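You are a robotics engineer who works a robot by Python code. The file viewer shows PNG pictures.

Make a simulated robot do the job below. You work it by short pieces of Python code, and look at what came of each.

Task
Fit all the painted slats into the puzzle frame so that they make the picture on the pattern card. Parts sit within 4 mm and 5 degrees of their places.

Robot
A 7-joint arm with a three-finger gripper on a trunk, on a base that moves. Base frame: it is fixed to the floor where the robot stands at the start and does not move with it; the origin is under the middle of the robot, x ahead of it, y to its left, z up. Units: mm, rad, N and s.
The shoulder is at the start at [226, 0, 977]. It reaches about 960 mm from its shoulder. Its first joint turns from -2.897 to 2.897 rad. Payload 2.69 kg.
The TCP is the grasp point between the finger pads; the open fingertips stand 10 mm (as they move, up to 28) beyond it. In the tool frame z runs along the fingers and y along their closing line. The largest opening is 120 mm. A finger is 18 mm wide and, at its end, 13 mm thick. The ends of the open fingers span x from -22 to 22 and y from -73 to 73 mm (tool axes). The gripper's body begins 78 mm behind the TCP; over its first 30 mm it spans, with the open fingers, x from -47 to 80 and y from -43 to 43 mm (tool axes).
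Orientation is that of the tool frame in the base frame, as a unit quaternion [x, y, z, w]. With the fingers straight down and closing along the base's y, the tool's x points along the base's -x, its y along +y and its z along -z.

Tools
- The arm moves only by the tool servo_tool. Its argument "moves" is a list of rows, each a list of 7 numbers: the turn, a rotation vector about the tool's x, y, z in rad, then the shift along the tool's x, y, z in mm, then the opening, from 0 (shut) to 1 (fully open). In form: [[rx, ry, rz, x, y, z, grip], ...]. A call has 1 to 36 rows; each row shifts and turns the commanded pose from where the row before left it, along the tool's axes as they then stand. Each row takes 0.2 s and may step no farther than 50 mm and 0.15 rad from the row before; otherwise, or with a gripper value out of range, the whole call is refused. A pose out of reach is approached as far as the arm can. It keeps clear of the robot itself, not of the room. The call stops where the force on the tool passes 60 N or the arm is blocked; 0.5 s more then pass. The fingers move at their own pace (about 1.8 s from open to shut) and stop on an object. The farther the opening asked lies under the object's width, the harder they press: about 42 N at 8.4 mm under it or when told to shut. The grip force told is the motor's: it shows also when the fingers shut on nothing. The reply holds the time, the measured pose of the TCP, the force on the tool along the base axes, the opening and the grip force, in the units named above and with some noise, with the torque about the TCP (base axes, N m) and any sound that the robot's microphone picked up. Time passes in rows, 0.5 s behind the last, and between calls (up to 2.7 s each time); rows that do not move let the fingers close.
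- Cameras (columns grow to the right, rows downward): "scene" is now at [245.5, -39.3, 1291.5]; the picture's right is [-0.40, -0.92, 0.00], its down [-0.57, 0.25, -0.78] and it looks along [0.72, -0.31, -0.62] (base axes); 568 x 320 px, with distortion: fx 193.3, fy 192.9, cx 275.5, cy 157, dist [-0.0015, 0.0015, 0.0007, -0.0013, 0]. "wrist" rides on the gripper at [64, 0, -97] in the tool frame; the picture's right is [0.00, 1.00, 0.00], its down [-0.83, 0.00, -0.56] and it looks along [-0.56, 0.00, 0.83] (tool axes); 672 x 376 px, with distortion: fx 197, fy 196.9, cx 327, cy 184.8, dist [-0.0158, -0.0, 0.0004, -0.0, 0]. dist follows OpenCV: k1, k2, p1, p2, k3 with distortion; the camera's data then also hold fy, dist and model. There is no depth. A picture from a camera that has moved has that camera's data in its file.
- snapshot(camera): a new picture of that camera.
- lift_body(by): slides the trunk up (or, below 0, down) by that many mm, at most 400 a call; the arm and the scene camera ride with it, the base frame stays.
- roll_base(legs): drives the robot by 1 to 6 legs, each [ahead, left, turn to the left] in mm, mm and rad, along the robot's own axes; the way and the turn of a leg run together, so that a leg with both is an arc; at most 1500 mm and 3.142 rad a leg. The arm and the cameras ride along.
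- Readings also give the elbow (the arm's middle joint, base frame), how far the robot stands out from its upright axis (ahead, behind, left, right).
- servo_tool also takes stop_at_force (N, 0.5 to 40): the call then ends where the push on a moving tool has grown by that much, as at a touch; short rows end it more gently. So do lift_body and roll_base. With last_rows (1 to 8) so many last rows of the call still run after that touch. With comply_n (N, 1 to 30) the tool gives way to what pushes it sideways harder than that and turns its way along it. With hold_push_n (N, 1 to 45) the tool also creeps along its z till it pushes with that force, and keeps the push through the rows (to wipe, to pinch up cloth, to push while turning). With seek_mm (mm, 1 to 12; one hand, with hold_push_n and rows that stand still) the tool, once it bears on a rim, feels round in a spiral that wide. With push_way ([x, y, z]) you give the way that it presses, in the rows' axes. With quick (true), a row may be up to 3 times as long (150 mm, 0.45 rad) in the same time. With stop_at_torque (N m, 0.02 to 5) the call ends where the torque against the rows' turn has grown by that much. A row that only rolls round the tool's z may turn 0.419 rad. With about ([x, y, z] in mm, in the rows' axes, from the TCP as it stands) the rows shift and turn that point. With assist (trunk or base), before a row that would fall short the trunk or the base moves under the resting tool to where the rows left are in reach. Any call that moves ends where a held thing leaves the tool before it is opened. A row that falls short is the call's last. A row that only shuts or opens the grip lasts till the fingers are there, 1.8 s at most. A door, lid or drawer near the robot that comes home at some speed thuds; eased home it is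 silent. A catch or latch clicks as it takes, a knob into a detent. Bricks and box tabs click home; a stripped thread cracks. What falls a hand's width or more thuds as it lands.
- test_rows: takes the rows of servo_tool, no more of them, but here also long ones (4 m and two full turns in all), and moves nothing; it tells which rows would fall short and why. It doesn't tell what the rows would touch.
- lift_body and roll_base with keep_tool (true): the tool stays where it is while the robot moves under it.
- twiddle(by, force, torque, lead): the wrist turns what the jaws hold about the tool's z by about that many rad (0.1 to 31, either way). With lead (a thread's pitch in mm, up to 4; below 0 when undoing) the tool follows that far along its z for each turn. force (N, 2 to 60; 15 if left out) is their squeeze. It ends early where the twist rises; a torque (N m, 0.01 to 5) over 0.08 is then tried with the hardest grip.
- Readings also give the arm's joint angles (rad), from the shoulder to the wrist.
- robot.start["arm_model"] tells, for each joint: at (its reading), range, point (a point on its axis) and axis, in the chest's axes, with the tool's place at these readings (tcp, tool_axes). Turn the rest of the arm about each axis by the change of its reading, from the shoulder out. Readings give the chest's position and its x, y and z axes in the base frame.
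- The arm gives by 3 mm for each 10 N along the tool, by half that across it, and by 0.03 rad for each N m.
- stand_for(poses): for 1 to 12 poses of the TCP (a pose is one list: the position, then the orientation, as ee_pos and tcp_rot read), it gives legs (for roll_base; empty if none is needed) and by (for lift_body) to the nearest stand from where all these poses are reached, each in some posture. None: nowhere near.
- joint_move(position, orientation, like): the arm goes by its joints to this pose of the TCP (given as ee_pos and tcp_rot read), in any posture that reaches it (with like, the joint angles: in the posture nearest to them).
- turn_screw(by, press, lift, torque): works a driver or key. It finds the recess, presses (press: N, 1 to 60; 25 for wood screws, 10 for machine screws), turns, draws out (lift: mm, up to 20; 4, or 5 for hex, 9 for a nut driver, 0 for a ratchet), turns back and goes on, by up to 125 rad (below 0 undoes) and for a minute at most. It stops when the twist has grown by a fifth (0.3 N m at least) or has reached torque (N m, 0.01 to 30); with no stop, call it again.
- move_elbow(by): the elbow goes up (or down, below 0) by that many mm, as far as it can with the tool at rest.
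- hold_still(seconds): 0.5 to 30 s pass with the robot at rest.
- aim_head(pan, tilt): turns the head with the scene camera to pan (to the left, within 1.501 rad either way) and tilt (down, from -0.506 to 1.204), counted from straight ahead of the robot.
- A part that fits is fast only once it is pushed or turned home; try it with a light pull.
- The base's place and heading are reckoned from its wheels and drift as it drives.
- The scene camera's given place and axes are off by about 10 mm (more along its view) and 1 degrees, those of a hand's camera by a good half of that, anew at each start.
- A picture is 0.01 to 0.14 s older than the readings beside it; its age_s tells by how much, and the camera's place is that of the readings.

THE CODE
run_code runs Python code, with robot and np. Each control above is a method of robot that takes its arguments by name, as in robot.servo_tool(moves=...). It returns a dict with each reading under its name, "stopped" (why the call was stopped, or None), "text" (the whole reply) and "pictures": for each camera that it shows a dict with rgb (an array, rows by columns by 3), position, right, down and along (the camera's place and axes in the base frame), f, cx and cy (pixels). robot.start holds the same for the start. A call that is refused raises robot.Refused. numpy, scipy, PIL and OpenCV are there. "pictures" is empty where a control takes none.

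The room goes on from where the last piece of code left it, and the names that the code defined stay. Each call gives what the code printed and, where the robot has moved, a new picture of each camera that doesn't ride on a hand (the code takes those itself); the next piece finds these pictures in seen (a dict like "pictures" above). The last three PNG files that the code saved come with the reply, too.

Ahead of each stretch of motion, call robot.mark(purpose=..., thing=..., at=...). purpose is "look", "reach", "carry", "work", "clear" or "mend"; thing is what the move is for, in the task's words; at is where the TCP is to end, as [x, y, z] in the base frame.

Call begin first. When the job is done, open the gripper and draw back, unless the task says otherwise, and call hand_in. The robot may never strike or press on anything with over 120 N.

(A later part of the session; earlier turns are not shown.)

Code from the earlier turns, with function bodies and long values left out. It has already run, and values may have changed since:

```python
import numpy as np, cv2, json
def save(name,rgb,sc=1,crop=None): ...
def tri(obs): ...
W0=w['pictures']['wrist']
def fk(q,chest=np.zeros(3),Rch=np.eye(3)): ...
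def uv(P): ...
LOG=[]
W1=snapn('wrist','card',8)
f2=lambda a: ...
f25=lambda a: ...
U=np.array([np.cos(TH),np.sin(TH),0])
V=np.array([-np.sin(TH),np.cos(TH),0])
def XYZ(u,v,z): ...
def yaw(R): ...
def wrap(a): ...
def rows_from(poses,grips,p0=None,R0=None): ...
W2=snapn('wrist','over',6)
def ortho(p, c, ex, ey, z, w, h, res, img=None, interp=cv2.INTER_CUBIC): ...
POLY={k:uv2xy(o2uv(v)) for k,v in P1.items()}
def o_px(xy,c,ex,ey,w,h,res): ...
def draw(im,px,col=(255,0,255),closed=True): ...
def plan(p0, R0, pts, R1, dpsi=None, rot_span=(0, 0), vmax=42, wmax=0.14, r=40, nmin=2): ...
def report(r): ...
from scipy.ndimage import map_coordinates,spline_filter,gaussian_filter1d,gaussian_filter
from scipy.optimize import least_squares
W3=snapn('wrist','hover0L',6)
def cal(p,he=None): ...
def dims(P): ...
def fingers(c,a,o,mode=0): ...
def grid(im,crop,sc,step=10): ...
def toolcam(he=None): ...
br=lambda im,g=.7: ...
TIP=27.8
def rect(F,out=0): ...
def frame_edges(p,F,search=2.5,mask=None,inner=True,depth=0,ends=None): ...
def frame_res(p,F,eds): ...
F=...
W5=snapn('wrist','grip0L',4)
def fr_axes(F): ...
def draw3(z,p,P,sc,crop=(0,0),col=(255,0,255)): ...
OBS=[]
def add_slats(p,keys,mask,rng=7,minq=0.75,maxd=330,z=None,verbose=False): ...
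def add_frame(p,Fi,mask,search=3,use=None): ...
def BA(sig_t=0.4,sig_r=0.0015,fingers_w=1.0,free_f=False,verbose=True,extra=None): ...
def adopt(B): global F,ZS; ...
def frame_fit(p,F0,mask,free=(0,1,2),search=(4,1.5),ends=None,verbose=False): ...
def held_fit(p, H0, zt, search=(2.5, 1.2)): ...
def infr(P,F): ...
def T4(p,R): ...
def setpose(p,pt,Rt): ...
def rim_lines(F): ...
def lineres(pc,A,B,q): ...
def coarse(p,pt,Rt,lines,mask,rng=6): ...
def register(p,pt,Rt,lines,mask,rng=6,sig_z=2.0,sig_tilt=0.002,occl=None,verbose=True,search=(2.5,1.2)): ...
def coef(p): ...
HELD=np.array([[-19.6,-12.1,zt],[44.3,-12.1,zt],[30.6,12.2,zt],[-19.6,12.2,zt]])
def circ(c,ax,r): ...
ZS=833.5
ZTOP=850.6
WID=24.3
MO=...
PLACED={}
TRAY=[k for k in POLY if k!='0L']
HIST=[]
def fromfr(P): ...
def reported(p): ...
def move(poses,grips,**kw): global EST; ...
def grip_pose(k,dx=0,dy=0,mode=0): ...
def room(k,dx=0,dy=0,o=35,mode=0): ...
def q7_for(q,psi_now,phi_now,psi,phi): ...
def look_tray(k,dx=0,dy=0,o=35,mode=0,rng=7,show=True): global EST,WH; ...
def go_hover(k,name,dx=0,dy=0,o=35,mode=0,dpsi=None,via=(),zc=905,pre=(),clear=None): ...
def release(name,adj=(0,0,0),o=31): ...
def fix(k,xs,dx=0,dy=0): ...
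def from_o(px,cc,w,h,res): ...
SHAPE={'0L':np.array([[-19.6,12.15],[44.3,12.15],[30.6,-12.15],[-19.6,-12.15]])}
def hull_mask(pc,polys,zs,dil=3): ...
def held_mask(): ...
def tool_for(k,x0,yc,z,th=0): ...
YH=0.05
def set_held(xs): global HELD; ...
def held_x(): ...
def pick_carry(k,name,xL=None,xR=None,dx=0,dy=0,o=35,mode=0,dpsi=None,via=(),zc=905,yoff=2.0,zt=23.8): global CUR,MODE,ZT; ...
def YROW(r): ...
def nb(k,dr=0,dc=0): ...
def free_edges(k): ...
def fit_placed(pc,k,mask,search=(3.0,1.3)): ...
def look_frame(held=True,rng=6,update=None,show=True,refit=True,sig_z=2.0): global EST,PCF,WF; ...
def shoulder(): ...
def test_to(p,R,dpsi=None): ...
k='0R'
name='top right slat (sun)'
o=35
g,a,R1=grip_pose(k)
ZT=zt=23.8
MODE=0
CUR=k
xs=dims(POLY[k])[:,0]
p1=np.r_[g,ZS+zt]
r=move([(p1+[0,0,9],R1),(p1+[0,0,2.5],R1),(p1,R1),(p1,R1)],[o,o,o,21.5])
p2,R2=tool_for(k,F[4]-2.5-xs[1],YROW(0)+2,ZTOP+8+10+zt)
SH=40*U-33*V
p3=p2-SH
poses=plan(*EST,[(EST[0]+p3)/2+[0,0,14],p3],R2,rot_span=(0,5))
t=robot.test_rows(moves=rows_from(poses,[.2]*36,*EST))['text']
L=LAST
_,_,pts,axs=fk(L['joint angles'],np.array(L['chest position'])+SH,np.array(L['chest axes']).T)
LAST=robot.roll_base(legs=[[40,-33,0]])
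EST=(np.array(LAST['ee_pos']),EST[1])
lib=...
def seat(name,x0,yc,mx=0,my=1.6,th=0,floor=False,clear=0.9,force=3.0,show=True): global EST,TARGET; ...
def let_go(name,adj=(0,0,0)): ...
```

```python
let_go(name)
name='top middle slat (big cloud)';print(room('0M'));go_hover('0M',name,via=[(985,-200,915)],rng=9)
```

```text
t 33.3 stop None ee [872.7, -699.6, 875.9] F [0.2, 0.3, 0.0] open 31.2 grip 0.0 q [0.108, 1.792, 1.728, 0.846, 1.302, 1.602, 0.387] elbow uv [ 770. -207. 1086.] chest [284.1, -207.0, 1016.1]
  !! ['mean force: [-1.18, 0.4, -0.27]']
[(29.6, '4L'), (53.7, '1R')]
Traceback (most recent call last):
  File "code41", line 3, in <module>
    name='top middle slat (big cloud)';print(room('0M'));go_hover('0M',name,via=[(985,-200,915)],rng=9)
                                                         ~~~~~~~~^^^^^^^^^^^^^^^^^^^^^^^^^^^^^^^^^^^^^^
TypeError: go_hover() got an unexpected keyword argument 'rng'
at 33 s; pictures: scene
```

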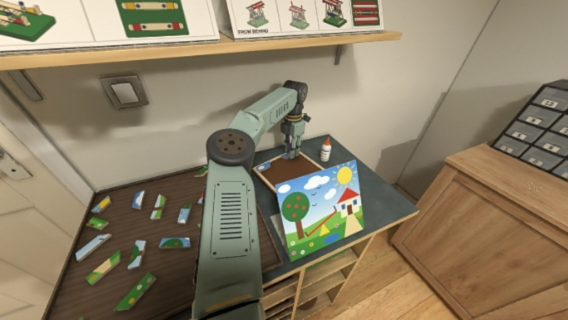

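```python
go_hover('0M',name,via=[(985,-200,915)])
```

```text
t 36.9 stop None ee [990.9, -147.6, 877.1] F [0.2, -0.2, 0.1] open 35.2 grip 0.1 q [-1.007, 1.841, 1.677, 1.271, 1.283, 1.552, -0.162] elbow uv [ 638.  139. 1108.] chest [284.7, -206.8, 1015.2]
0M arrive err [-3.7 -0.3  2.7] [ 0.001 -0.002  0.002] moved [-2.5  1.2] score 9.1 x [-26.3  29.5  39.3 -40.4] w 24.8 24.3 [1.8, 1.7, 2.1, 1.7]
 room [(29.6, '4L'), (53.5, '1R')]
at 37 s; pictures: scene, hover.png
```

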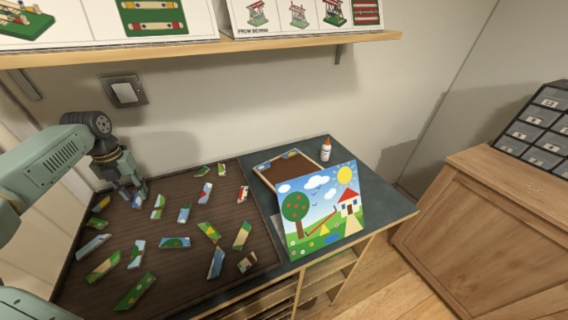

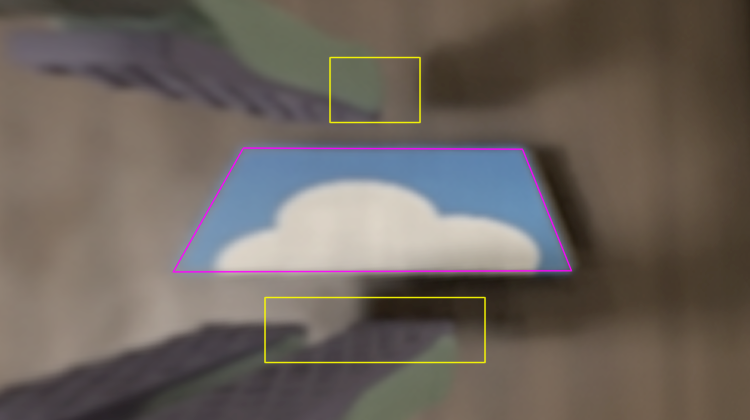

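```python
pick_carry('0M',name,xL=65.2,via=[(985,-200,915)],yoff=4)
```

```text
t 38.2 stop None ee [991.6, -147.2, 857.3] F [-1.0, 0.3, 1.0] open 24.6 grip 13.1 q [-1.007, 1.819, 1.695, 1.279, 1.302, 1.525, -0.166] elbow uv [ 641.  143. 1098.] chest [284.6, -206.8, 1015.2]
t 41.7 stop None ee [871.0, -626.6, 888.1] F [-0.4, 0.8, -0.4] open 24.6 grip 12.4 q [-0.147, 1.819, 1.637, 1.173, 1.319, 1.607, 0.298] elbow uv [ 776. -119. 1103.] chest [284.5, -206.9, 1015.2]
 reg [ 1.7   0.05 -0.32] [ 0.0001 -0.0003 -0.0015] o0:0.0,-0.0 o2:-0.0,0.1 i2:0.1,-0.0 o3:-0.1,0.1 i3:0.0,-0.1
 vs plan [ 0.65 -3.84  2.22] [ 0.0013 -0.0001 -0.0057] vs reported [-0.4  0.7 -0.3]
 held: near end -0.20 (q 1.1) far end -4.26 (q 0.1) sides [-12.4 -12.2  12.5  12.4]
   0L d [-0.99  0.13 -0.  ] [0, 2, 3] [[0.1, 0.2], [64.0, 0.1], [50.4, 24.4], [0.2, 24.5]]
   0R d [-0.    0.02 -0.  ] [0, 2] [[121.2, 0.1], [199.3, 0.2], [199.2, 24.5], [131.0, 24.4]]
 held at [[65.6, 0.4], [121.4, 0.1], [131.3, 24.3], [51.7, 24.8]] bottom over tops 2.8
at 42 s; pictures: scene, frame.png
```

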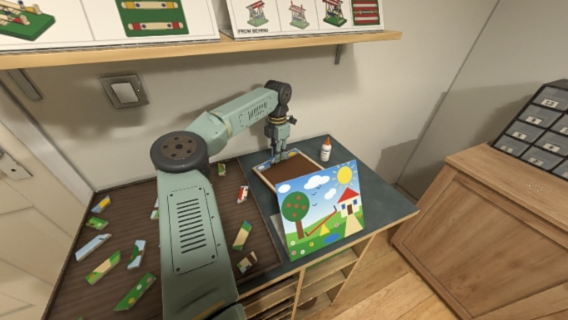

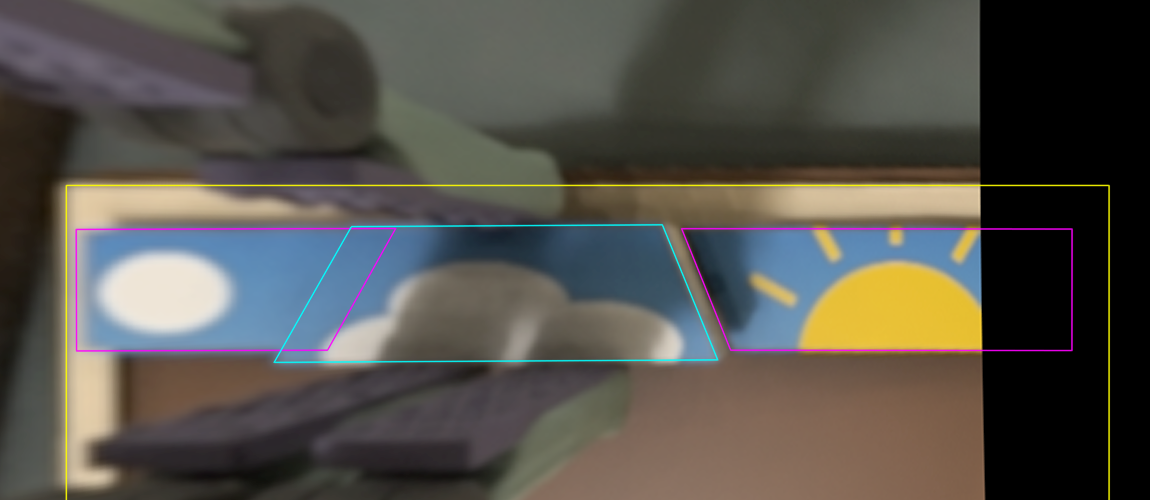

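```python
PLACED['0L']+=[.5,0]
e=seat(name,65.0-held_x()[0],YROW(0)+.1,mx=-0.2,my=4,floor=True)
```

```text
t 43.8 stop None ee [870.2, -627.5, 875.1] F [-0.2, 0.2, -0.4] open 24.6 grip 12.3 q [-0.154, 1.805, 1.644, 1.194, 1.33, 1.588, 0.297] elbow uv [ 777. -117. 1095.] chest [284.6, -206.9, 1015.2]
 reg [-1.22 -0.26  0.26] [-0.0007 -0.0025 -0.0032] o0:0.1,-0.0 o2:0.0,-0.0 i2:0.0,0.0 o3:-0.0,0.1 i3:-0.2,0.2
 vs plan [ 0.25  1.22 -0.26] [0.0025 0.0007 0.0032] vs reported [-0.8  1.5  0.4]
 held at [[65.3, 1.3], [121.1, 1.5], [130.8, 25.8], [51.2, 25.5]] bottom over tops -9.4
 to go (tool) [-0.26 -1.22  0.26] turn 0.0032 of 9 rows
at 44 s; pictures: scene, frame.png
```

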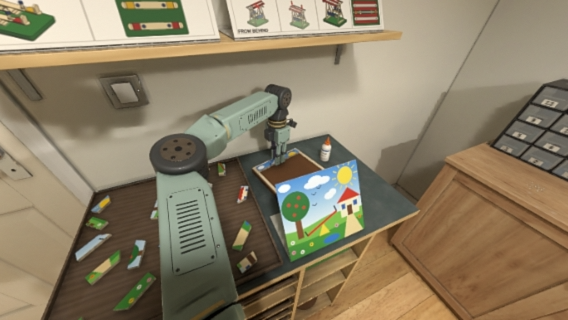

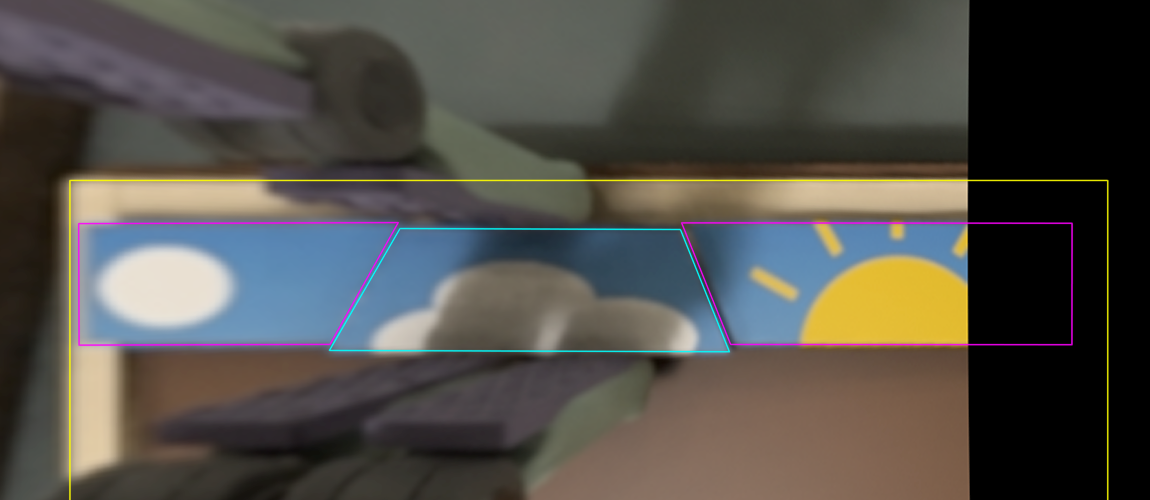

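```python
lib='''
def nudge(name,e,force=3.0,show=True):
    pt,R=TARGET;e=np.array(e,float);p1=EST[0]+EST[1]@e;robot.mark(purpose='carry',thing=name,at=p1.tolist())
    n=max(1,int(np.ceil(np.linalg.norm(e)/1.0)));r=move([(EST[0]+(p1-EST[0])*t,R) for t in np.linspace(0,1,n+1)[1:]],21.5,stop_at_force=force)
    look_frame(rng=2,show=show,refit=False,update=[]);e=EST[1].T@(pt-EST[0]);print(' to go (tool)',e.round(2),'turn %.4f'%wrap(yaw(R)-yaw(EST[1])));return e
'''
open('lib7.py','w').write(lib);exec(lib)
e=nudge(name,[-0.1,-1.1,0.1])
save('w.png',grid(br(WF['rgb']),(270,20,420,270),4,20))
```

```text
t 44.4 stop None ee [872.6, -625.9, 875.0] F [0.3, 0.7, -0.9] open 24.6 grip 12.3 q [-0.154, 1.803, 1.646, 1.189, 1.332, 1.588, 0.302] elbow uv [ 776. -119. 1096.] chest [284.6, -206.8, 1015.2]
 reg [0.06 0.25 0.01] [-0.0009 -0.0025 -0.0027] o0:0.0,-0.0 o2:0.1,-0.1 i2:0.0,0.0 o3:-0.0,0.1 i3:-0.1,0.3
 vs plan [-0.25 -0.06 -0.01] [0.0025 0.001  0.0027] vs reported [-1.7  0.6 -0. ]
 held at [[65.0, 0.1], [120.8, 0.3], [130.5, 24.6], [50.9, 24.4]] bottom over tops -9.5
 to go (tool) [ 0.09 -0.06  0.16] turn 0.0027
at 44 s; pictures: scene, frame.png, w.png
```

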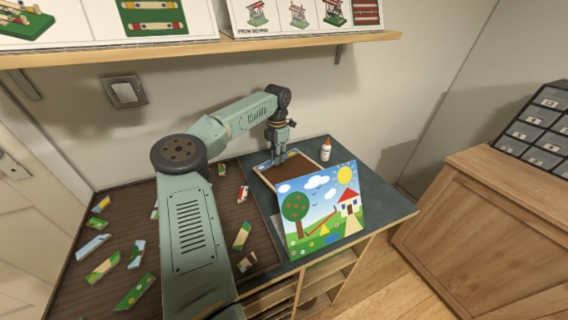

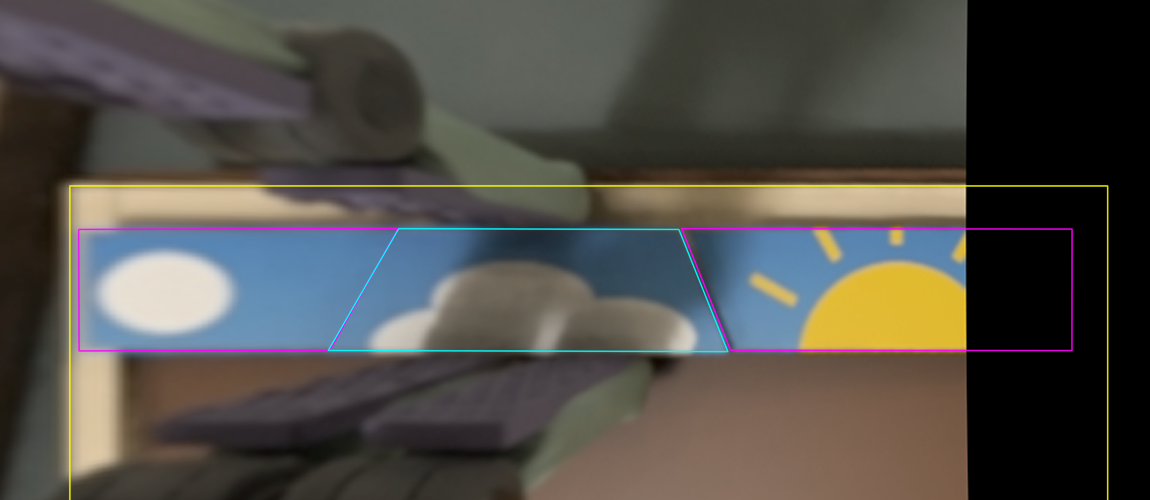

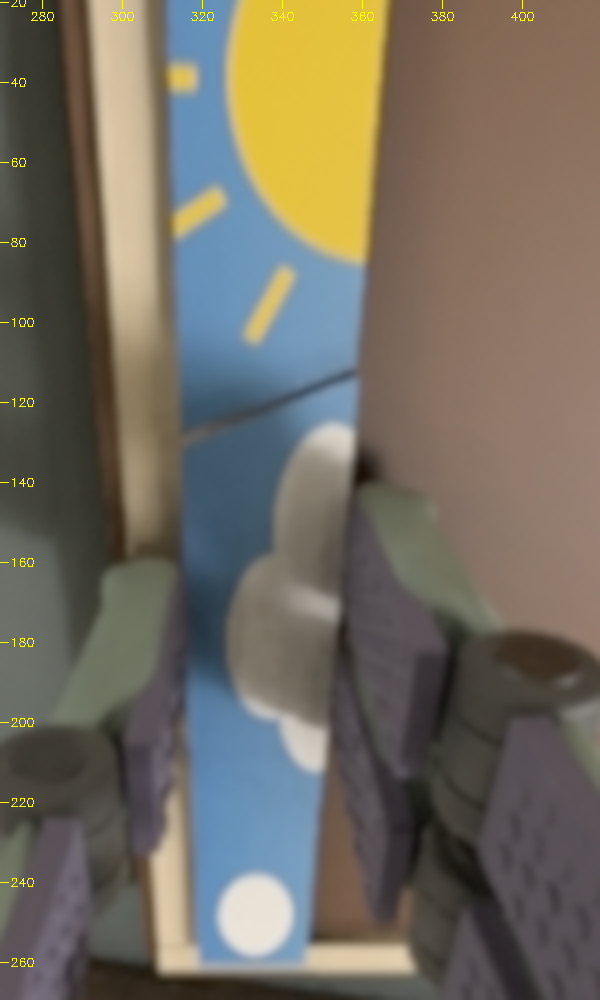

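```python
let_go(name)
name='second row left slat (tree top)';print(room('1L'));go_hover('1L',name)
```

```text
t 45.0 stop None ee [872.6, -625.9, 874.9] F [-0.3, 0.7, 0.8] open 31.0 grip 0.0 q [-0.15, 1.803, 1.646, 1.182, 1.328, 1.593, 0.304] elbow uv [ 779. -118. 1093.] chest [284.6, -206.8, 1015.2]
  !! ['mean force: [-0.14, -0.06, 0.22]']
[(26.7, '2M'), (40.3, '5M')]
t 48.1 stop None ee [763.8, -212.5, 875.8] F [0.2, 1.1, 0.1] open 35.1 grip 0.0 q [-1.389, 1.712, 1.365, 2.182, 1.335, 1.658, 1.112] elbow uv [ 521.  209. 1074.] chest [284.6, -206.8, 1015.2]
1L arrive err [-1.1 -2.7  2.4] [-0.     0.005  0.003] moved [1.3 1.5] score 6.2 x [-40.   31.4  43.3 -40.5] w 24.7 24.7 [0.7, 1.3, 0.4, 0.6]
 room [(26.5, '2M'), (41.5, '5M')]
at 48 s; pictures: scene, hover.png
```

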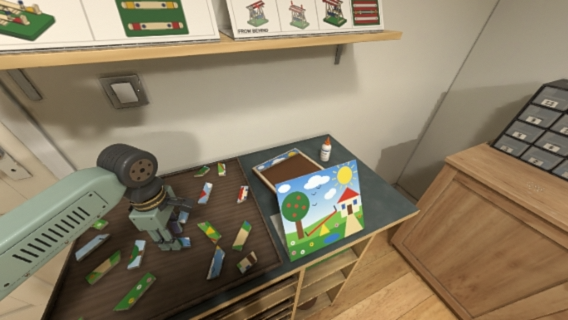

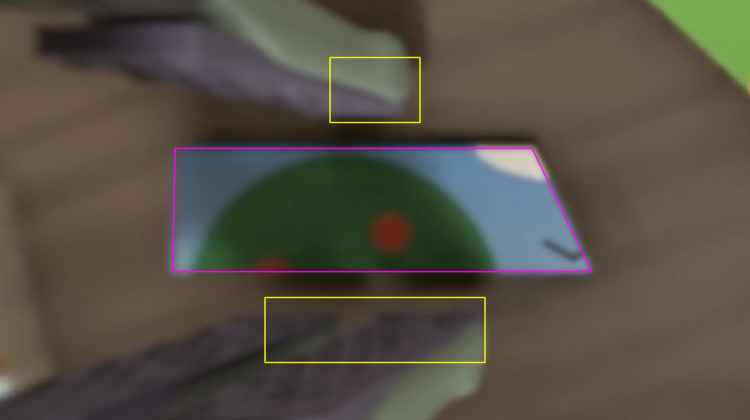

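```python
hov=[p for p in LOG if p['tag'].startswith('hover') and 'est' in p]
for p in hov:
    keys=[k for k in POLY if k!='0L' and (k in TRAY or p['tag']=='hover'+k or (k=='0M' and p['tag']=='hover0R'))]
    print(p['tag'],list(add_slats(p,keys,MO,rng=6,maxd=330,minq=.6)))
B1=BA(sig_t=2.0,sig_r=0.002);print(np.c_[B1['dp'][:,:3]*1000,B1['dp'][:,3:]].round(1),[p['tag'] for p in B1['pics']])
for p,dp in zip(B1['pics'],B1['dp']):
    if 'est' in p: print(p['tag'],'cam height over slats',(cal(p,B1['HE'])['position'][2]+dp[5]-B1['ZS']).round(2),'assumed',(setpose(p,*p['est'])['position'][2]-ZS).round(2))
print('W5',(cal(W5,B1['HE'])['position'][2]+B1['dp'][3,5]-B1['ZS']).round(2),88.4+23.18)
for k in sorted(B1['POLY']): D=dims(B1['POLY'][k]);print(k,'top %.1f bottom %.1f w %.2f'%(D[1,0]-D[0,0],D[2,0]-D[3,0],D[0,1]+D[1,1]),sum(o[1]==k for o in OBS),end=' | ')
```

```text
hover0R ['0R', '2L', '4M', '0M', '1R']
hover0M ['5R', '2R', '0M', '1R', '3L']
hover1L ['3M', '2R', '2M', '1L']
cost 24.2 n 334 med|r| 0.14 fing 0.71 HE [ 0.0167  0.0037 -0.0005] [-7.81 -5.06  7.74] cam [ 65.   -5.7 -88.5] ZS 834.14+-0.87 f 1.0
 F [ 797.181 -632.914   -1.558  844.928  200.018  175.522    9.238] sd [1.13 1.27 0.   0.89 1.28 0.66 0.08]
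[[ 1.5  0.7 -2.   2.4  0.6 -1.1]
 [ 0.5 -0.2  0.4  0.7  0.6  0.6]
 [ 0.  -0.1  1.4  0.7  1.4  0.6]
 [-1.8  0.   0.2  0.1  0.5  0.6]
 [ 0.3  0.3  0.4 -1.  -0.1  0.3]
 [ 1.1  0.3  0.8  0.6  0.3 -0.7]
 [-0.5  0.9 -0.9 -1.2 -1.2  0.1]
 [-0.9  0.3  0.3 -1.   1.1 -1.1]
 [ 0.2 -0.4  0.3  0.9 -3.9  0.4]
 [-0.3  0.2  0.7 -1.3 -0.9  0.2]] ['over', 'hover0L', 'low0L', 'grip0L', 'pre0L', 'low0L', 'touch0L', 'hover0R', 'hover0M', 'hover1L']
hover0R cam height over slats 125.18 assumed 126.48
hover0M cam height over slats 129.8 assumed 131.0
hover1L cam height over slats 130.36 assumed 130.72
W5 111.71 111.58000000000001
0M top 55.3 bottom 78.7 w 24.28 10 | 0R top 77.3 bottom 67.5 w 24.33 10 | 1L top 70.9 bottom 82.9 w 24.30 6 | 1M top 82.1 bottom 51.8 w 24.44 8 | 1R top 44.5 bottom 62.3 w 24.48 7 | 2L top 43.0 bottom 60.2 w 24.20 3 | 2M top 80.1 bottom 52.3 w 24.36 7 | 2R top 81.1 bottom 89.0 w 24.33 12 | 3L top 73.3 bottom 65.5 w 24.32 4 | 3M top 54.0 bottom 80.0 w 24.40 4 | 3R top 63.8 bottom 50.4 w 24.41 11 | 4L top 93.9 bottom 75.9 w 24.30 7 | 4M top 59.2 bottom 70.8 w 24.32 4 | 4R top 44.6 bottom 50.6 w 24.18 8 | 5M top 85.5 bottom 64.0 w 24.42 10 | 5R top 63.0 bottom 76.0 w 24.46 7 | 6L top 65.4 bottom 81.0 w 24.30 9 | 6M top 60.3 bottom 32.8 w 24.30 4 | 6R top 72.7 bottom 84.7 w 24.42 12 |
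at 48 s; pictures: none, as the robot has not moved
```

```python
ZS=834.2
for k,v in B1['POLY'].items():
    if k in TRAY and k!='1L': POLY[k]=v+[.3,1.2]
fix('1L',[None]*4)
lib=open('lib5.py').read().replace('ZTOP+5+10+zt','ZTOP+6+10+zt').replace("SHAPE={'0L'","SHAPE0={'0L'").replace("            rim=(i==0)or","            if (i==3 and k[1]=='L') or (i==1 and k[1]=='R'): continue\n            rim=(i==0)or");open('lib5.py','w').write(lib);exec(lib)
pick_carry('1L',name,xL=2.0,yoff=3.5)
```

```text
1L [[-39.7, 12.3], [31.3, 12.3], [43.1, -12.3], [-40.3, -12.3]] [0.7, 1.3, 0.4, 0.6]
t 49.8 stop None ee [765.5, -208.5, 858.9] F [0.2, -0.4, -0.1] open 24.9 grip 12.9 q [-1.393, 1.693, 1.407, 2.189, 1.382, 1.639, 1.126] elbow uv [ 524.  209. 1066.] chest [284.6, -206.8, 1015.2]
t 52.6 stop None ee [844.2, -574.5, 889.6] F [-0.2, 0.2, -0.2] open 24.9 grip 12.3 q [-0.328, 1.855, 1.609, 1.445, 1.286, 1.574, 0.216] elbow uv [ 764.  -58. 1116.] chest [284.6, -206.8, 1015.2]
 reg [-0.13  1.29 -0.04] [ 0.0009  0.0003 -0.0021] o0:0.0,-0.0 o2:0.0,0.1 i2:0.0,0.1 o3:0.2,0.0 i3:0.1,0.1
 vs plan [-1.85 -0.7   1.61] [ 0.     -0.0046  0.0006] vs reported [-0.9  0.7 -0. ]
 held: near end 0.25 (q 0.9) far end 0.83 (q 2.2) sides [-12.3 -12.   12.5  11.8]
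   0L d [ 0.   -0.57  0.  ] [0] [[0.6, -0.4], [64.5, -0.4], [50.8, 23.9], [0.6, 23.9]]
   0M d [-0.    0.21  0.  ] [0, 2] [[65.0, 0.3], [120.8, 0.5], [130.5, 24.8], [50.9, 24.6]]
 held at [[0.5, 27.7], [71.8, 27.7], [83.6, 52.0], [0.5, 52.0]] bottom over tops 4.4
at 53 s; pictures: scene, frame.png
```

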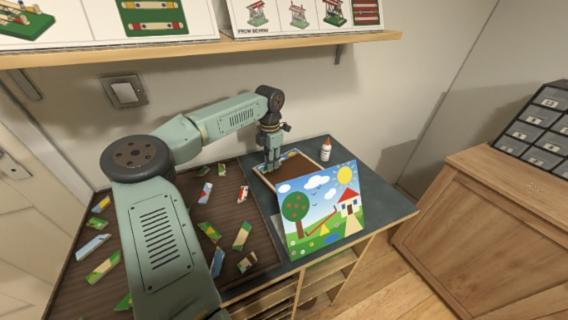

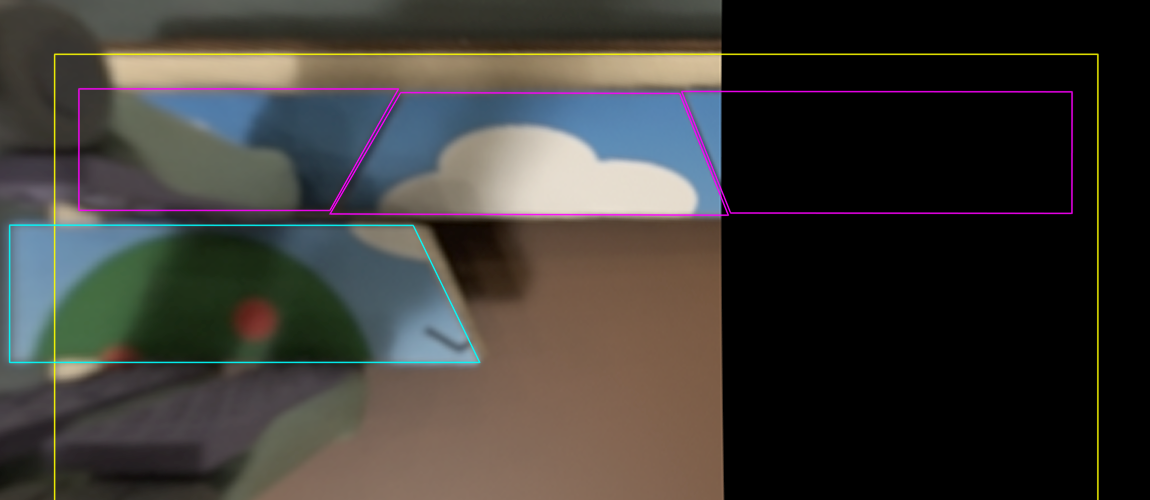

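```python
PLACED['0L'][:,1]+=.57
lib=open('lib5.py').read().replace("if (i==3 and k[1]=='L') or","if i==0 or (i==3 and k[1]=='L') or");open('lib5.py','w').write(lib);exec(lib)
e=seat(name,1.0-held_x()[0],YROW(1),mx=0.8,my=1.8,clear=0.5)
```

```text
t 54.3 stop None ee [846.1, -576.2, 879.5] F [-0.7, 0.3, 0.5] open 24.5 grip 12.6 q [-0.328, 1.84, 1.618, 1.443, 1.295, 1.56, 0.223] elbow uv [ 765.  -58. 1109.] chest [284.6, -206.8, 1015.2]
 reg [-0.64 -0.47  0.48] [-0.001   0.0005 -0.003 ] o0:-0.1,0.1 o2:0.1,-0.0 i2:0.0,0.1 o3:0.1,0.1 i3:0.2,-0.0
 vs plan [ 0.46  0.64 -0.48] [-0.0005  0.001   0.003 ] vs reported [-1.   0.5  0.4]
 held at [[1.5, 25.4], [72.8, 25.6], [84.5, 50.0], [1.4, 49.7]] bottom over tops -5.0
 to go (tool) [-0.46 -0.64  0.48] turn 0.0030 of 7 rows
at 54 s; pictures: scene, frame.png
```

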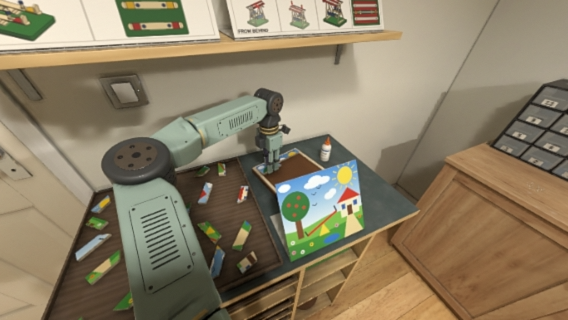

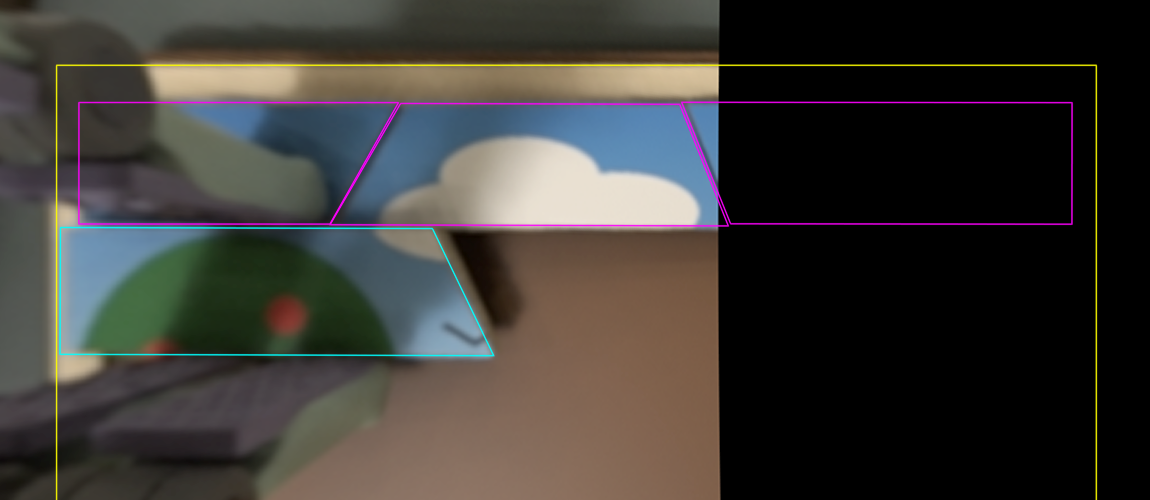

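```python
let_go(name,(-0.4,-0.5,0.4))
look_frame(held=False,rng=2,update=['1L','0M'])
```

```text
t 55.4 stop None ee [846.7, -573.8, 879.2] F [-0.4, 0.1, 0.5] open 31.4 grip 0.1 q [-0.332, 1.84, 1.618, 1.443, 1.295, 1.56, 0.225] elbow uv [ 765.  -58. 1109.] chest [284.6, -206.8, 1015.2]
 reg [0.41 0.75 0.42] [-0.0007  0.0004  0.0012] o0:-0.1,0.0 o2:0.1,-0.0 i2:0.1,0.1 o3:0.2,0.1 i3:0.2,0.1
 vs plan [-0.75 -0.41 -0.42] [-0.0004  0.0007 -0.0012] vs reported [-1.2 -0.2  0.8]
   1L d [-0.16  0.4  -0.01] [1, 2] [[0.9, 25.5], [72.2, 25.4], [84.0, 49.7], [0.9, 49.8]]
   0M d [-0.    0.16 -0.  ] [2] [[65.0, 0.5], [120.8, 0.6], [130.5, 25.0], [50.9, 24.8]]
at 55 s; pictures: scene, frame.png
```

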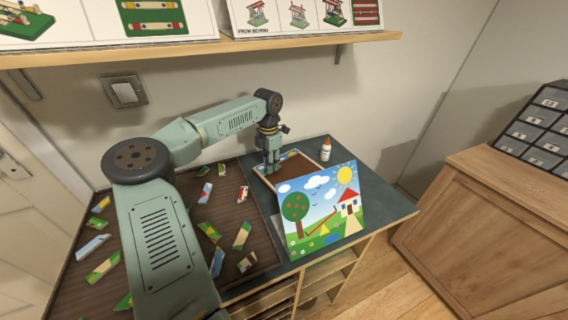

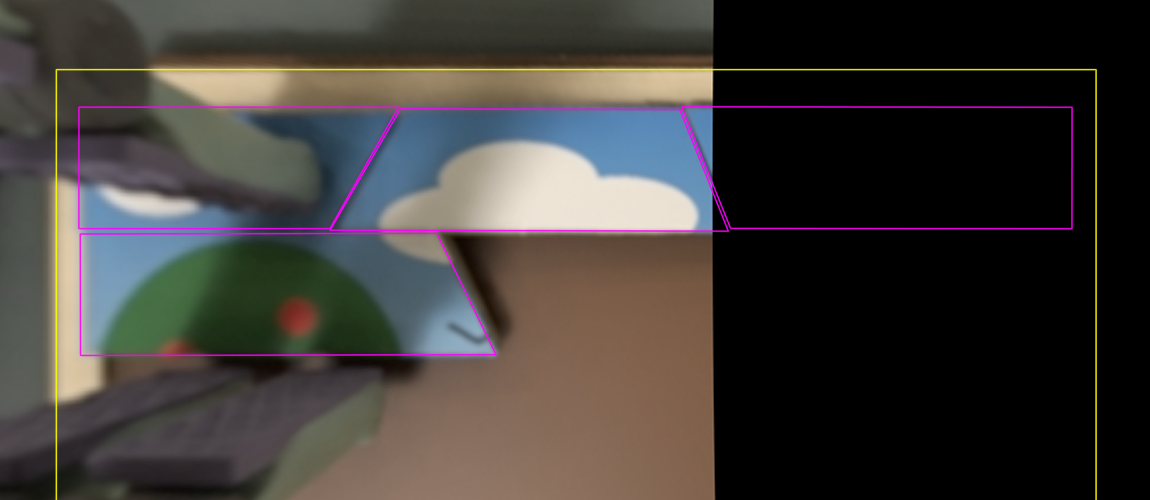

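```python
lib='''
HP=[(x,y,z) for x in(-47,30) for y in(-46,46) for z in(-78,-110,-140)]+[(x,y,z) for x in(55,85) for y in(-18,18) for z in(-80,-120,-150)]+[(x,y,z) for x in(-22,22) for y in(-48,48) for z in(-40,0)]+[(x,y,34) for x in(-45,45) for y in(-13,13)]+[(55*np.cos(a),55*np.sin(a),z) for a in np.arange(0,6.28,.52) for z in(-200,-270)]
HP=np.array(HP,float);TRI=np.float32([(633,820),(742,1008),(780,820)])
def clearance(poses):
    best={'card':1e9,'wall':1e9,'shelf':1e9};pp=[]
    for (a,Ra),(b,Rb) in zip(poses,poses[1:]): pp+=[((a+b)/2,Rb),(b,Rb)]
    for p,R in pp:
        X=HP@R.T+p;u,v,z=X@U,X@V,X[:,2]
        dv=np.maximum(0,np.maximum(v+288,-540-v));du=np.array([max(0,-cv2.pointPolygonTest(TRI,(float(a),float(b)),True)) for a,b in zip(u,z)])
        best['card']=min(best['card'],np.hypot(du,dv).min());best['wall']=min(best['wall'],1110-u.max())
        best['shelf']=min(best['shelf'],np.hypot(np.maximum(0,880-u),np.maximum(0,1240-z)).min())
    return {k:int(v) for k,v in best.items()}
_plan=globals().get('_plan',plan)
MINC=15
def plan(*a,**k):
    ps=_plan(*a,**k);c=clearance([(a[0],a[1])]+ps);print(' path',len(ps),c);assert min(c.values())>=MINC,'too close';return ps
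'''
open('lib8.py','w').write(lib);exec(lib)
name='second row middle slat (birds)';print(room('1M',dx=2));go_hover('1M',name,dx=2,via=[(860,-190,915)])
```

```text
[(15.5, '6R'), (19.6, '4R')]
 path 12 {'card': 76, 'wall': 101, 'shelf': 55}
t 58.2 stop None ee [653.0, -282.6, 873.7] F [-0.2, -0.6, 0.6] open 35.3 grip 0.1 q [-1.375, 1.874, 1.321, 2.513, 1.192, 1.468, -0.693] elbow uv [ 524.  190. 1133.] chest [283.8, -207.7, 1017.3]
  frames differ [3.0, 12.0, 3.0, 6.0, 32.0, 0.0]
1M arrive err [-0.9 -2.2 -1. ] [ 0.    -0.    -0.001] moved [-1.5  0.4] score 7.3 x [-38.5  43.3  24.9 -26.5] w 24.2 24.7 [1.0, 0.3, 0.4, 0.5]
 room [(17.0, '6R'), (18.9, '4R')]
at 58 s; pictures: scene, hover.png
```

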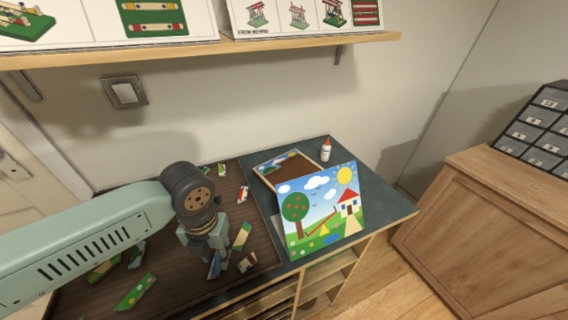

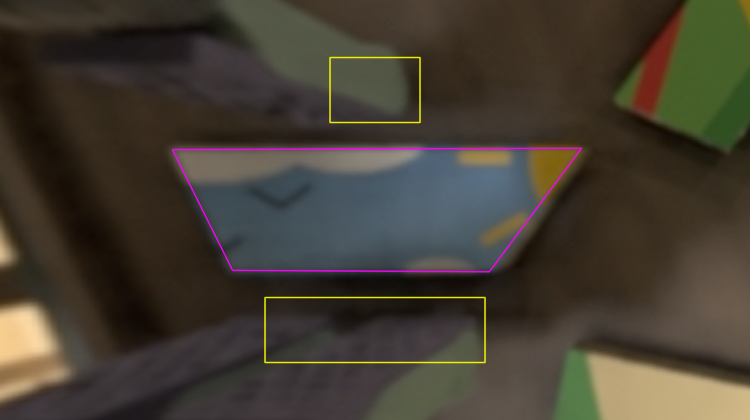

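```python
lib=open('lib1.py').read()
i0=lib.index('def edge_fit');i1=lib.index('def line_of');src=lib[i0:i1]
src=src.replace("I=samp(p,q[:,None]+nn[:,None]*(dl[:,None]+s2)[...,None])","I=samp(p,q[:,None]+nn[:,None]*(dl[:,None]+s2)[...,None]);I=I*np.clip(140/np.percentile(I.max((1,2)),50),1,4)")
open('lib1b.py','w').write(src);exec(src)
lib='''
def held_at(x0,yc): return np.c_[held_x()+x0,yc+np.array([-1,-1,1,1])*WID/2]
def xat(A,B,y): return A[0]+(B[0]-A[0])*(y-A[1])/(B[1]-A[1])
def x_limits(yc):
    """range of the grip point's frame x in which the held slat is free of its row's neighbours and the walls"""
    H=held_at(0,yc);L,R=nb(CUR,0,-1),nb(CUR,0,1);ys=[H[0,1]+4,H[3,1]-4]
    lo=-H[[0,3],0].min() if L is None else (np.mean([xat(PLACED[L][1],PLACED[L][2],y)-xat(H[0],H[3],y) for y in ys]) if L in PLACED else None)
    hi=F[4]-H[[1,2],0].max() if R is None else (np.mean([xat(PLACED[R][0],PLACED[R][3],y)-xat(H[1],H[2],y) for y in ys]) if R in PLACED else None)
    return lo,hi
def y_limit(x0):
    H=held_at(x0,0);r=int(CUR[0]);ys=[0]
    for j,P in PLACED.items():
        if int(j[0])==r-1:
            a,b=max(P[3,0],H[0,0]),min(P[2,0],H[1,0])
            if b>a+2: ys+=[np.interp(x,[P[3,0],P[2,0]],[P[3,1],P[2,1]]) for x in(a,b)]
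    return max(ys)+WID/2
def aim(my=None,gy=0.25,yc=None):
    r=int(CUR[0]);c=CUR[1]
    def xs(yc,m):
        lo,hi=x_limits(yc);gl=.9 if c=='L' else .45;gh=.8 if c=='R' else .45
        if lo is not None and hi is not None:
            x=(lo+hi)/2
            if c=='R': x=min(x,hi-.7)
            if c=='L': x=max(x,lo+.8)
            return x,lo,hi
        return (lo+gl+m*(.8 if c=='L' else 1.3) if lo is not None else hi-gh-m*(.8 if c=='R' else 1.3)),lo,hi
    if yc is None: yc=max(YROW(r),y_limit(xs(YROW(r),0)[0])+gy)
    x0,lo,hi=xs(yc,0);both=lo is not None and hi is not None
    if my is None: my=4.0 if both else 1.8
    xm,lo2,hi2=xs(yc+my,1);f=lambda v:None if v is None else round(float(v),2)
    print(' aim x0 %.2f yc %.2f'%(x0,yc),'limits',f(lo),f(hi),'ymin %.2f'%y_limit(x0),'entry x %.2f'%xm,f(lo2),f(hi2));return x0,yc,xm-x0,my
def put(name,show=True,**k):
    x0,yc,mx,my=aim(**k);return seat(name,x0,yc-.25,mx,my+.25,clear=.4,show=show)
'''
open('lib9.py','w').write(lib);exec(lib)
pick_carry('1M',name,xL=75.5,dx=2,via=[(860,-190,915)],yoff=3)
aim()
```

```text
path 13 {'card': 75, 'wall': 85, 'shelf': 55}
t 59.6 stop None ee [650.1, -278.0, 858.3] F [0.3, 0.3, -0.3] open 24.9 grip 13.0 q [-1.382, 1.862, 1.367, 2.531, 1.237, 1.449, -0.693] elbow uv [ 521.  194. 1128.] chest [283.9, -207.6, 1017.3]
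t 62.7 stop None ee [845.1, -647.8, 891.6] F [-0.1, 0.3, -0.2] open 24.9 grip 12.2 q [-0.112, 1.81, 1.609, 1.201, 1.332, 1.621, 0.236] elbow uv [ 776. -132. 1099.] chest [283.8, -207.6, 1017.3]
 reg [ 0.57  3.1  -0.19] [-0.0004  0.0012 -0.003 ] o0:-0.0,0.1 i1:0.1,-0.1 o2:0.0,0.3 i2:-0.0,0.0 o3:-0.2,-0.2 i3:0.3,0.1
 vs plan [-4.18 -1.51 -0.79] [-0.002   0.0011  0.001 ] vs reported [-0.3  2.  -0.2]
 held: near end 1.45 (q 0.4) far end -0.62 (q 0.7) sides [-12.2 -12.3  11.9  12.3]
   0R d [ 0.   0.3 -0. ] [2] [[121.1, 0.5], [199.2, 0.4], [199.3, 24.7], [131.0, 24.8]]
   1L d [-0.   -0.19  0.  ] [2] [[0.9, 25.3], [72.2, 25.2], [84.0, 49.5], [0.9, 49.6]]
 held at [[71.4, 26.4], [153.2, 26.5], [134.7, 50.8], [83.4, 50.7]] bottom over tops 6.8
 aim x0 113.07 yc 37.37 limits 112.62 None ymin 37.12 entry x 115.25 113.5 None
at 63 s; pictures: scene, frame.png
```

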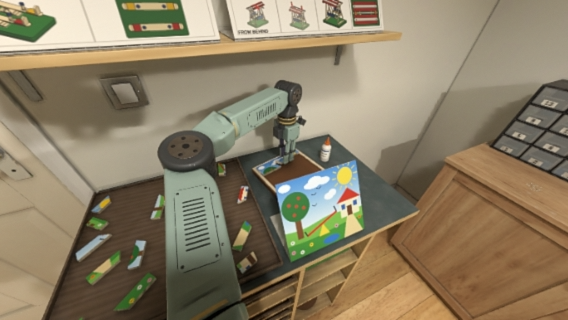

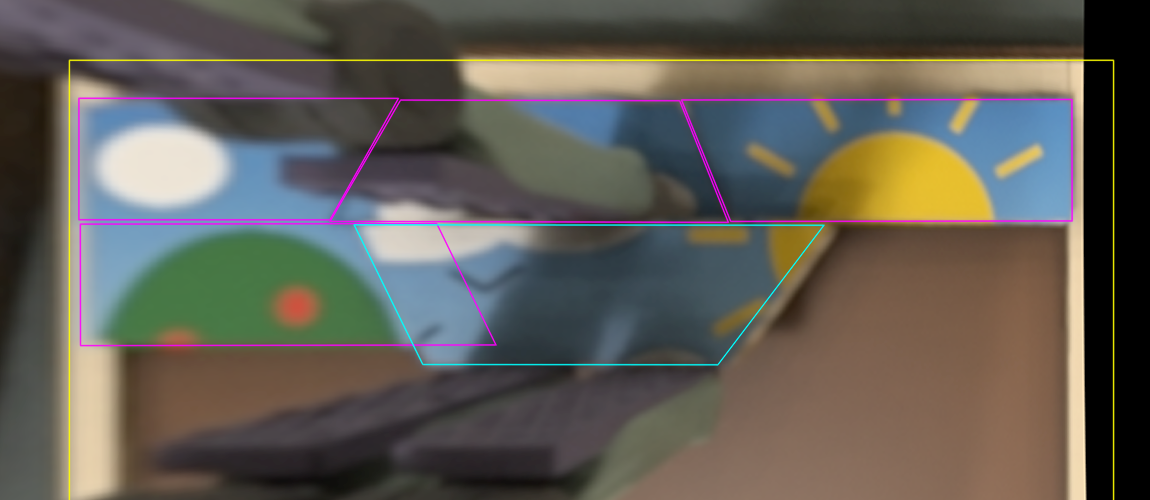

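```python
lib='''
def feat(im,res):
    L=np.log(np.clip(im,4,255)+6.);y=L.mean(2);g=lambda a,s:gaussian_filter(a,s*res)
    return np.stack([g(L[...,0]-L[...,1],.4),g(L[...,2]-L[...,1],.4),1.0*(g(y,.5)-g(y,1.6))],-1)
def held_match(p,k,dx=0,verbose=True,free_z=True):
    """x shift of the held slat (along the picture's x) and its depth in the hand, from its paint"""
    g,a,_=grip_pose(k,dx);d=np.array([np.cos(a),np.sin(a),0]);n=np.array([-d[1],d[0],0]);res=3;w,h=120,32
    T=feat(ortho(setpose(WH,*WH['est']),g,d,n,ZS,w,h,res,WH['f32']),res)
    m=np.zeros(T.shape[:2],np.uint8);cv2.fillPoly(m,[np.round(o_px(SHAPE[k],[0,0],np.array([1,0]),np.array([0,1]),w,h,res)).astype(np.int32)],1);m=cv2.erode(m,np.ones((15,15),np.uint8))>0
    tc=toolcam();sg=1 if MODE==0 else -1
    def rr(x):
        I=feat(ortho(tc,[sg*x[0],YH+x[1]],np.array([sg,0,0.]),np.array([0,-sg,0.]),ZT+x[2],w,h,res,p['f32']),res);D=I[m]-T[m];D=D-np.median(D,0)
        return np.r_[D.ravel()/.05/6,x[1]/.5,x[2]/(.8 if free_z else .01)]
    x=least_squares(lambda x:rr(x-10),np.full(3,10.),loss='cauchy',f_scale=.25,diff_step=.015)
    sd=np.sqrt(np.diag(np.linalg.inv(x.jac.T@x.jac)))
    if verbose: print(' paint match',(x.x-10).round(2),'sd',sd.round(2))
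    return x.x-10,sd
'''
open('lib10.py','w').write(lib);exec(lib)
held_match(WF,'1M',2);held_match(WF,'1M',2,free_z=False)
g,a,_=grip_pose('1M',2);d=np.array([np.cos(a),np.sin(a),0]);n=np.array([-d[1],d[0],0])
A=ortho(setpose(WH,*WH['est']),g,d,n,ZS,110,32,9);B=ortho(toolcam(),[0,YH],np.array([1.,0,0]),np.array([0,-1.,0]),ZT,110,32,9,WF['rgb'])
ims=[br(A,.6),br(B,.6)]
for im in ims: draw(im,o_px(SHAPE['1M'],[0,0],np.array([1,0]),np.array([0,1]),110,32,9))
save('o1.png',np.vstack(ims))
```

```text
paint match [0.27 0.02 1.19] sd [0.14 0.05 0.39]
 paint match [0.66 0.02 0.  ] sd [0.06 0.05 0.01]
at 63 s; pictures: o1.png
```

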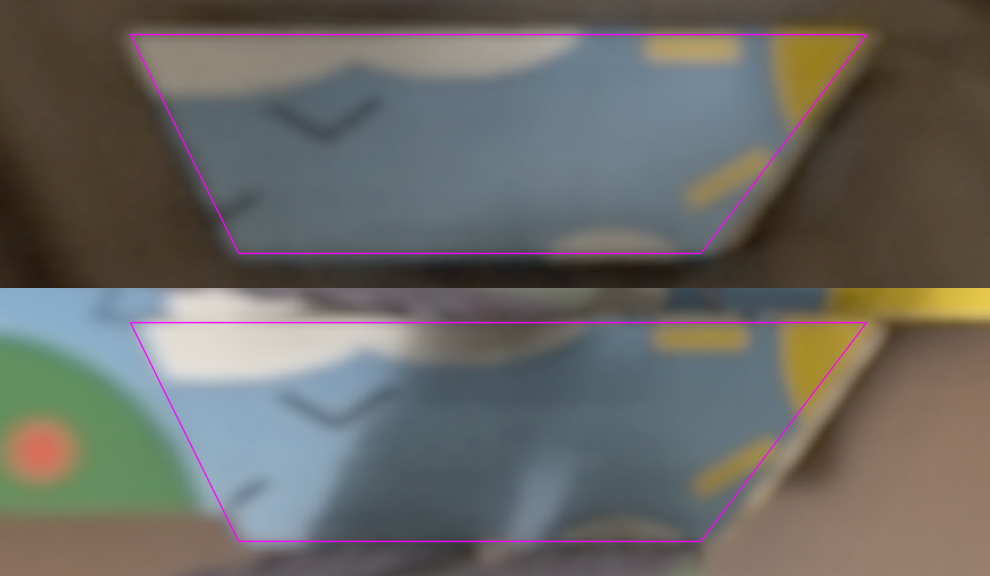

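```python
ZT+=1.0;set_held(SHAPE['1M'][:,0]+.45)
lib=open('lib5.py').read()
i0=lib.index("    if held and refit:");i1=lib.index("    if update is None:")
lib=lib[:i0]+'''    if held and refit:
        H0=HELD if MODE==0 else HELD[[2,3,0,1]];H,E=held_fit(p,H0,ZT,(3.0,1.3));sh=[(H[[1,2],0]-H0[[1,2],0]).mean(),(H[[0,3],0]-H0[[0,3],0]).mean()]
        print(' held: near end %.2f (q %.1f) far end %.2f (q %.1f) sides'%(sh[0],E[1]['qual'],sh[1],E[3]['qual']),H[:,1].round(1))
        x,sd=held_match(p,CUR,GDX);ZT+=x[2];set_held(SHAPE[CUR][:,0]+x[0])
'''+lib[i1:]
lib=lib.replace("global EST,WF,PCF","global EST,WF,PCF,ZT").replace("global ZT,MODE,CUR","global ZT,MODE,CUR,GDX").replace("ZT=zt;MODE=mode;","ZT=zt;MODE=mode;GDX=dx;").replace("YH=0.05;MODE=0","YH=0.05")
open('lib5.py','w').write(lib);exec(lib)
e=put(name)
```

```text
aim x0 112.62 yc 37.37 limits 112.17 None ymin 37.12 entry x 114.80 113.05 None
t 64.8 stop None ee [848.1, -650.1, 879.2] F [0.2, 0.7, 0.0] open 24.9 grip 12.6 q [-0.108, 1.794, 1.621, 1.201, 1.344, 1.604, 0.234] elbow uv [ 777. -135. 1098.] chest [283.9, -207.6, 1017.3]
 reg [ 0.14 -1.46 -0.31] [-0.0019  0.0032  0.0001] o0:-0.0,0.2 i1:0.2,-0.1 o2:-0.0,0.3 i2:-0.1,0.0 o3:-0.3,-0.3 i3:0.5,0.5
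 vs plan [ 1.46 -0.13  0.31] [-0.0032  0.0019 -0.0001] vs reported [-1.3  1.7 -0.2]
 held at [[74.1, 24.9], [155.9, 24.9], [137.5, 49.2], [86.1, 49.2]] bottom over tops -6.9
 to go (tool) [-1.46  0.13 -0.32] turn -0.0001 of 9 rows
at 65 s; pictures: scene, frame.png
```

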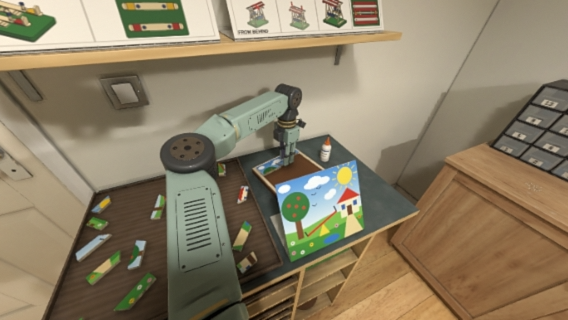

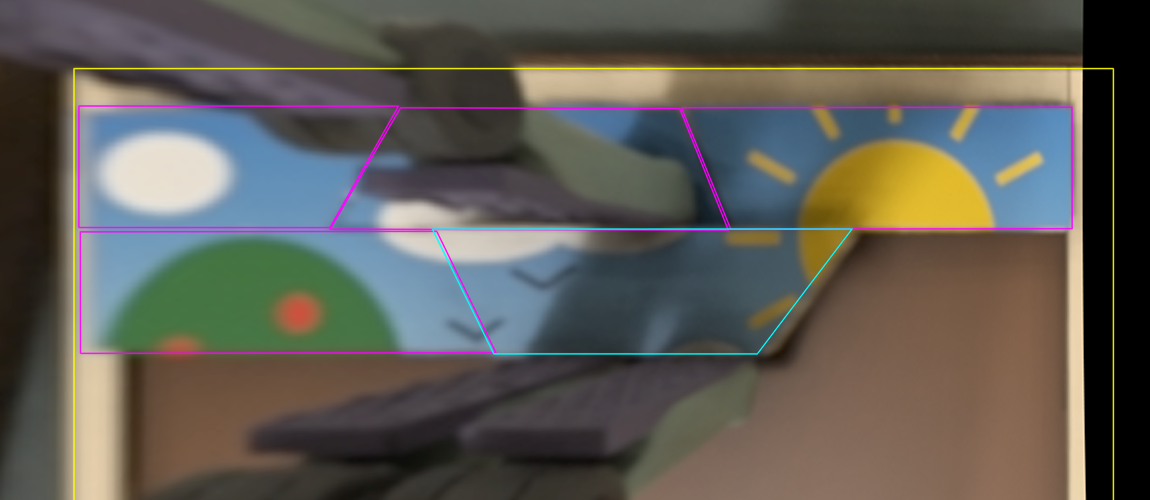

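```python
let_go(name,(-1.4,0.1,-0.2))
name='second row right slat (lower sun)';print(dims(POLY['1R']).round(1).tolist(),room('1R',dx=5,mode=1),uv(np.r_[grip_pose('1R',5)[0],0]))
go_hover('1R',name,dx=5,mode=1,via=[(960,-150,915)])
```

```text
t 65.5 stop None ee [846.6, -647.9, 879.7] F [-0.9, -0.4, 0.9] open 31.5 grip 0.1 q [-0.115, 1.794, 1.62, 1.211, 1.344, 1.604, 0.23] elbow uv [ 776. -131. 1098.] chest [283.9, -207.6, 1017.3]
[[-15.6, 12.2], [28.9, 12.3], [28.9, -12.3], [-33.4, -12.2]] [(-7.3, 'left'), (15.8, '5L')] [[1016.  192.    0.]]
 path 18 {'card': 149, 'wall': 13, 'shelf': 55}
Traceback (most recent call last):
  File "code55", line 4, in <module>
    go_hover('1R',name,dx=5,mode=1,via=[(960,-150,915)])
    ~~~~~~~~^^^^^^^^^^^^^^^^^^^^^^^^^^^^^^^^^^^^^^^^^^^^
AssertionError: too close
at 66 s; pictures: scene
```

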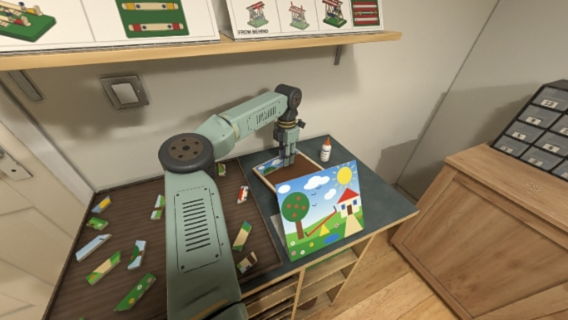

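```python
p=[q for q in LOG if q['tag']=='hover0M'][-1];pc=setpose(p,*p['est']);cc=XYZ(990,150,0)
im=br(ortho(pc,cc,-V,U,ZS,200,260,4),.6)
for k in TRAY: draw(im,o_px(POLY[k],cc,-V,U,200,260,4))
for f in fingers(*grip_pose('1R',5)[:2],35,1): draw(im,o_px(f,cc,-V,U,200,260,4),(255,255,0))
print('cam',uv(pc['position']))
p=[q for q in LOG if q['tag']=='hover0R'][-1];pc=setpose(p,*p['est']);im2=br(ortho(pc,cc,-V,U,ZS,200,260,4),.6);print('cam',uv(pc['position']))
save('o1.png',np.hstack([im,im2]))
for nm,a_,b_ in (('rim outer near-left',(1568,95),(1652,223)),('rim inner near-left',(1530,108),(1617,232))):
    X,e=tri([(cal(W2),f25(a_)),(cal(W3),f25(b_))]);print(nm,uv(X),e)
```

```text
cam [[1062.   86.  965.]]
cam [[953. -74. 960.]]
rim outer near-left [[630. 219. 838.]] [array([-1.1,  0.9]), array([ 1.7, -1. ])]
rim inner near-left [[635. 200. 844.]] [array([ 0.6, -0.5]), array([-1. ,  0.6])]
at 66 s; pictures: o1.png
```

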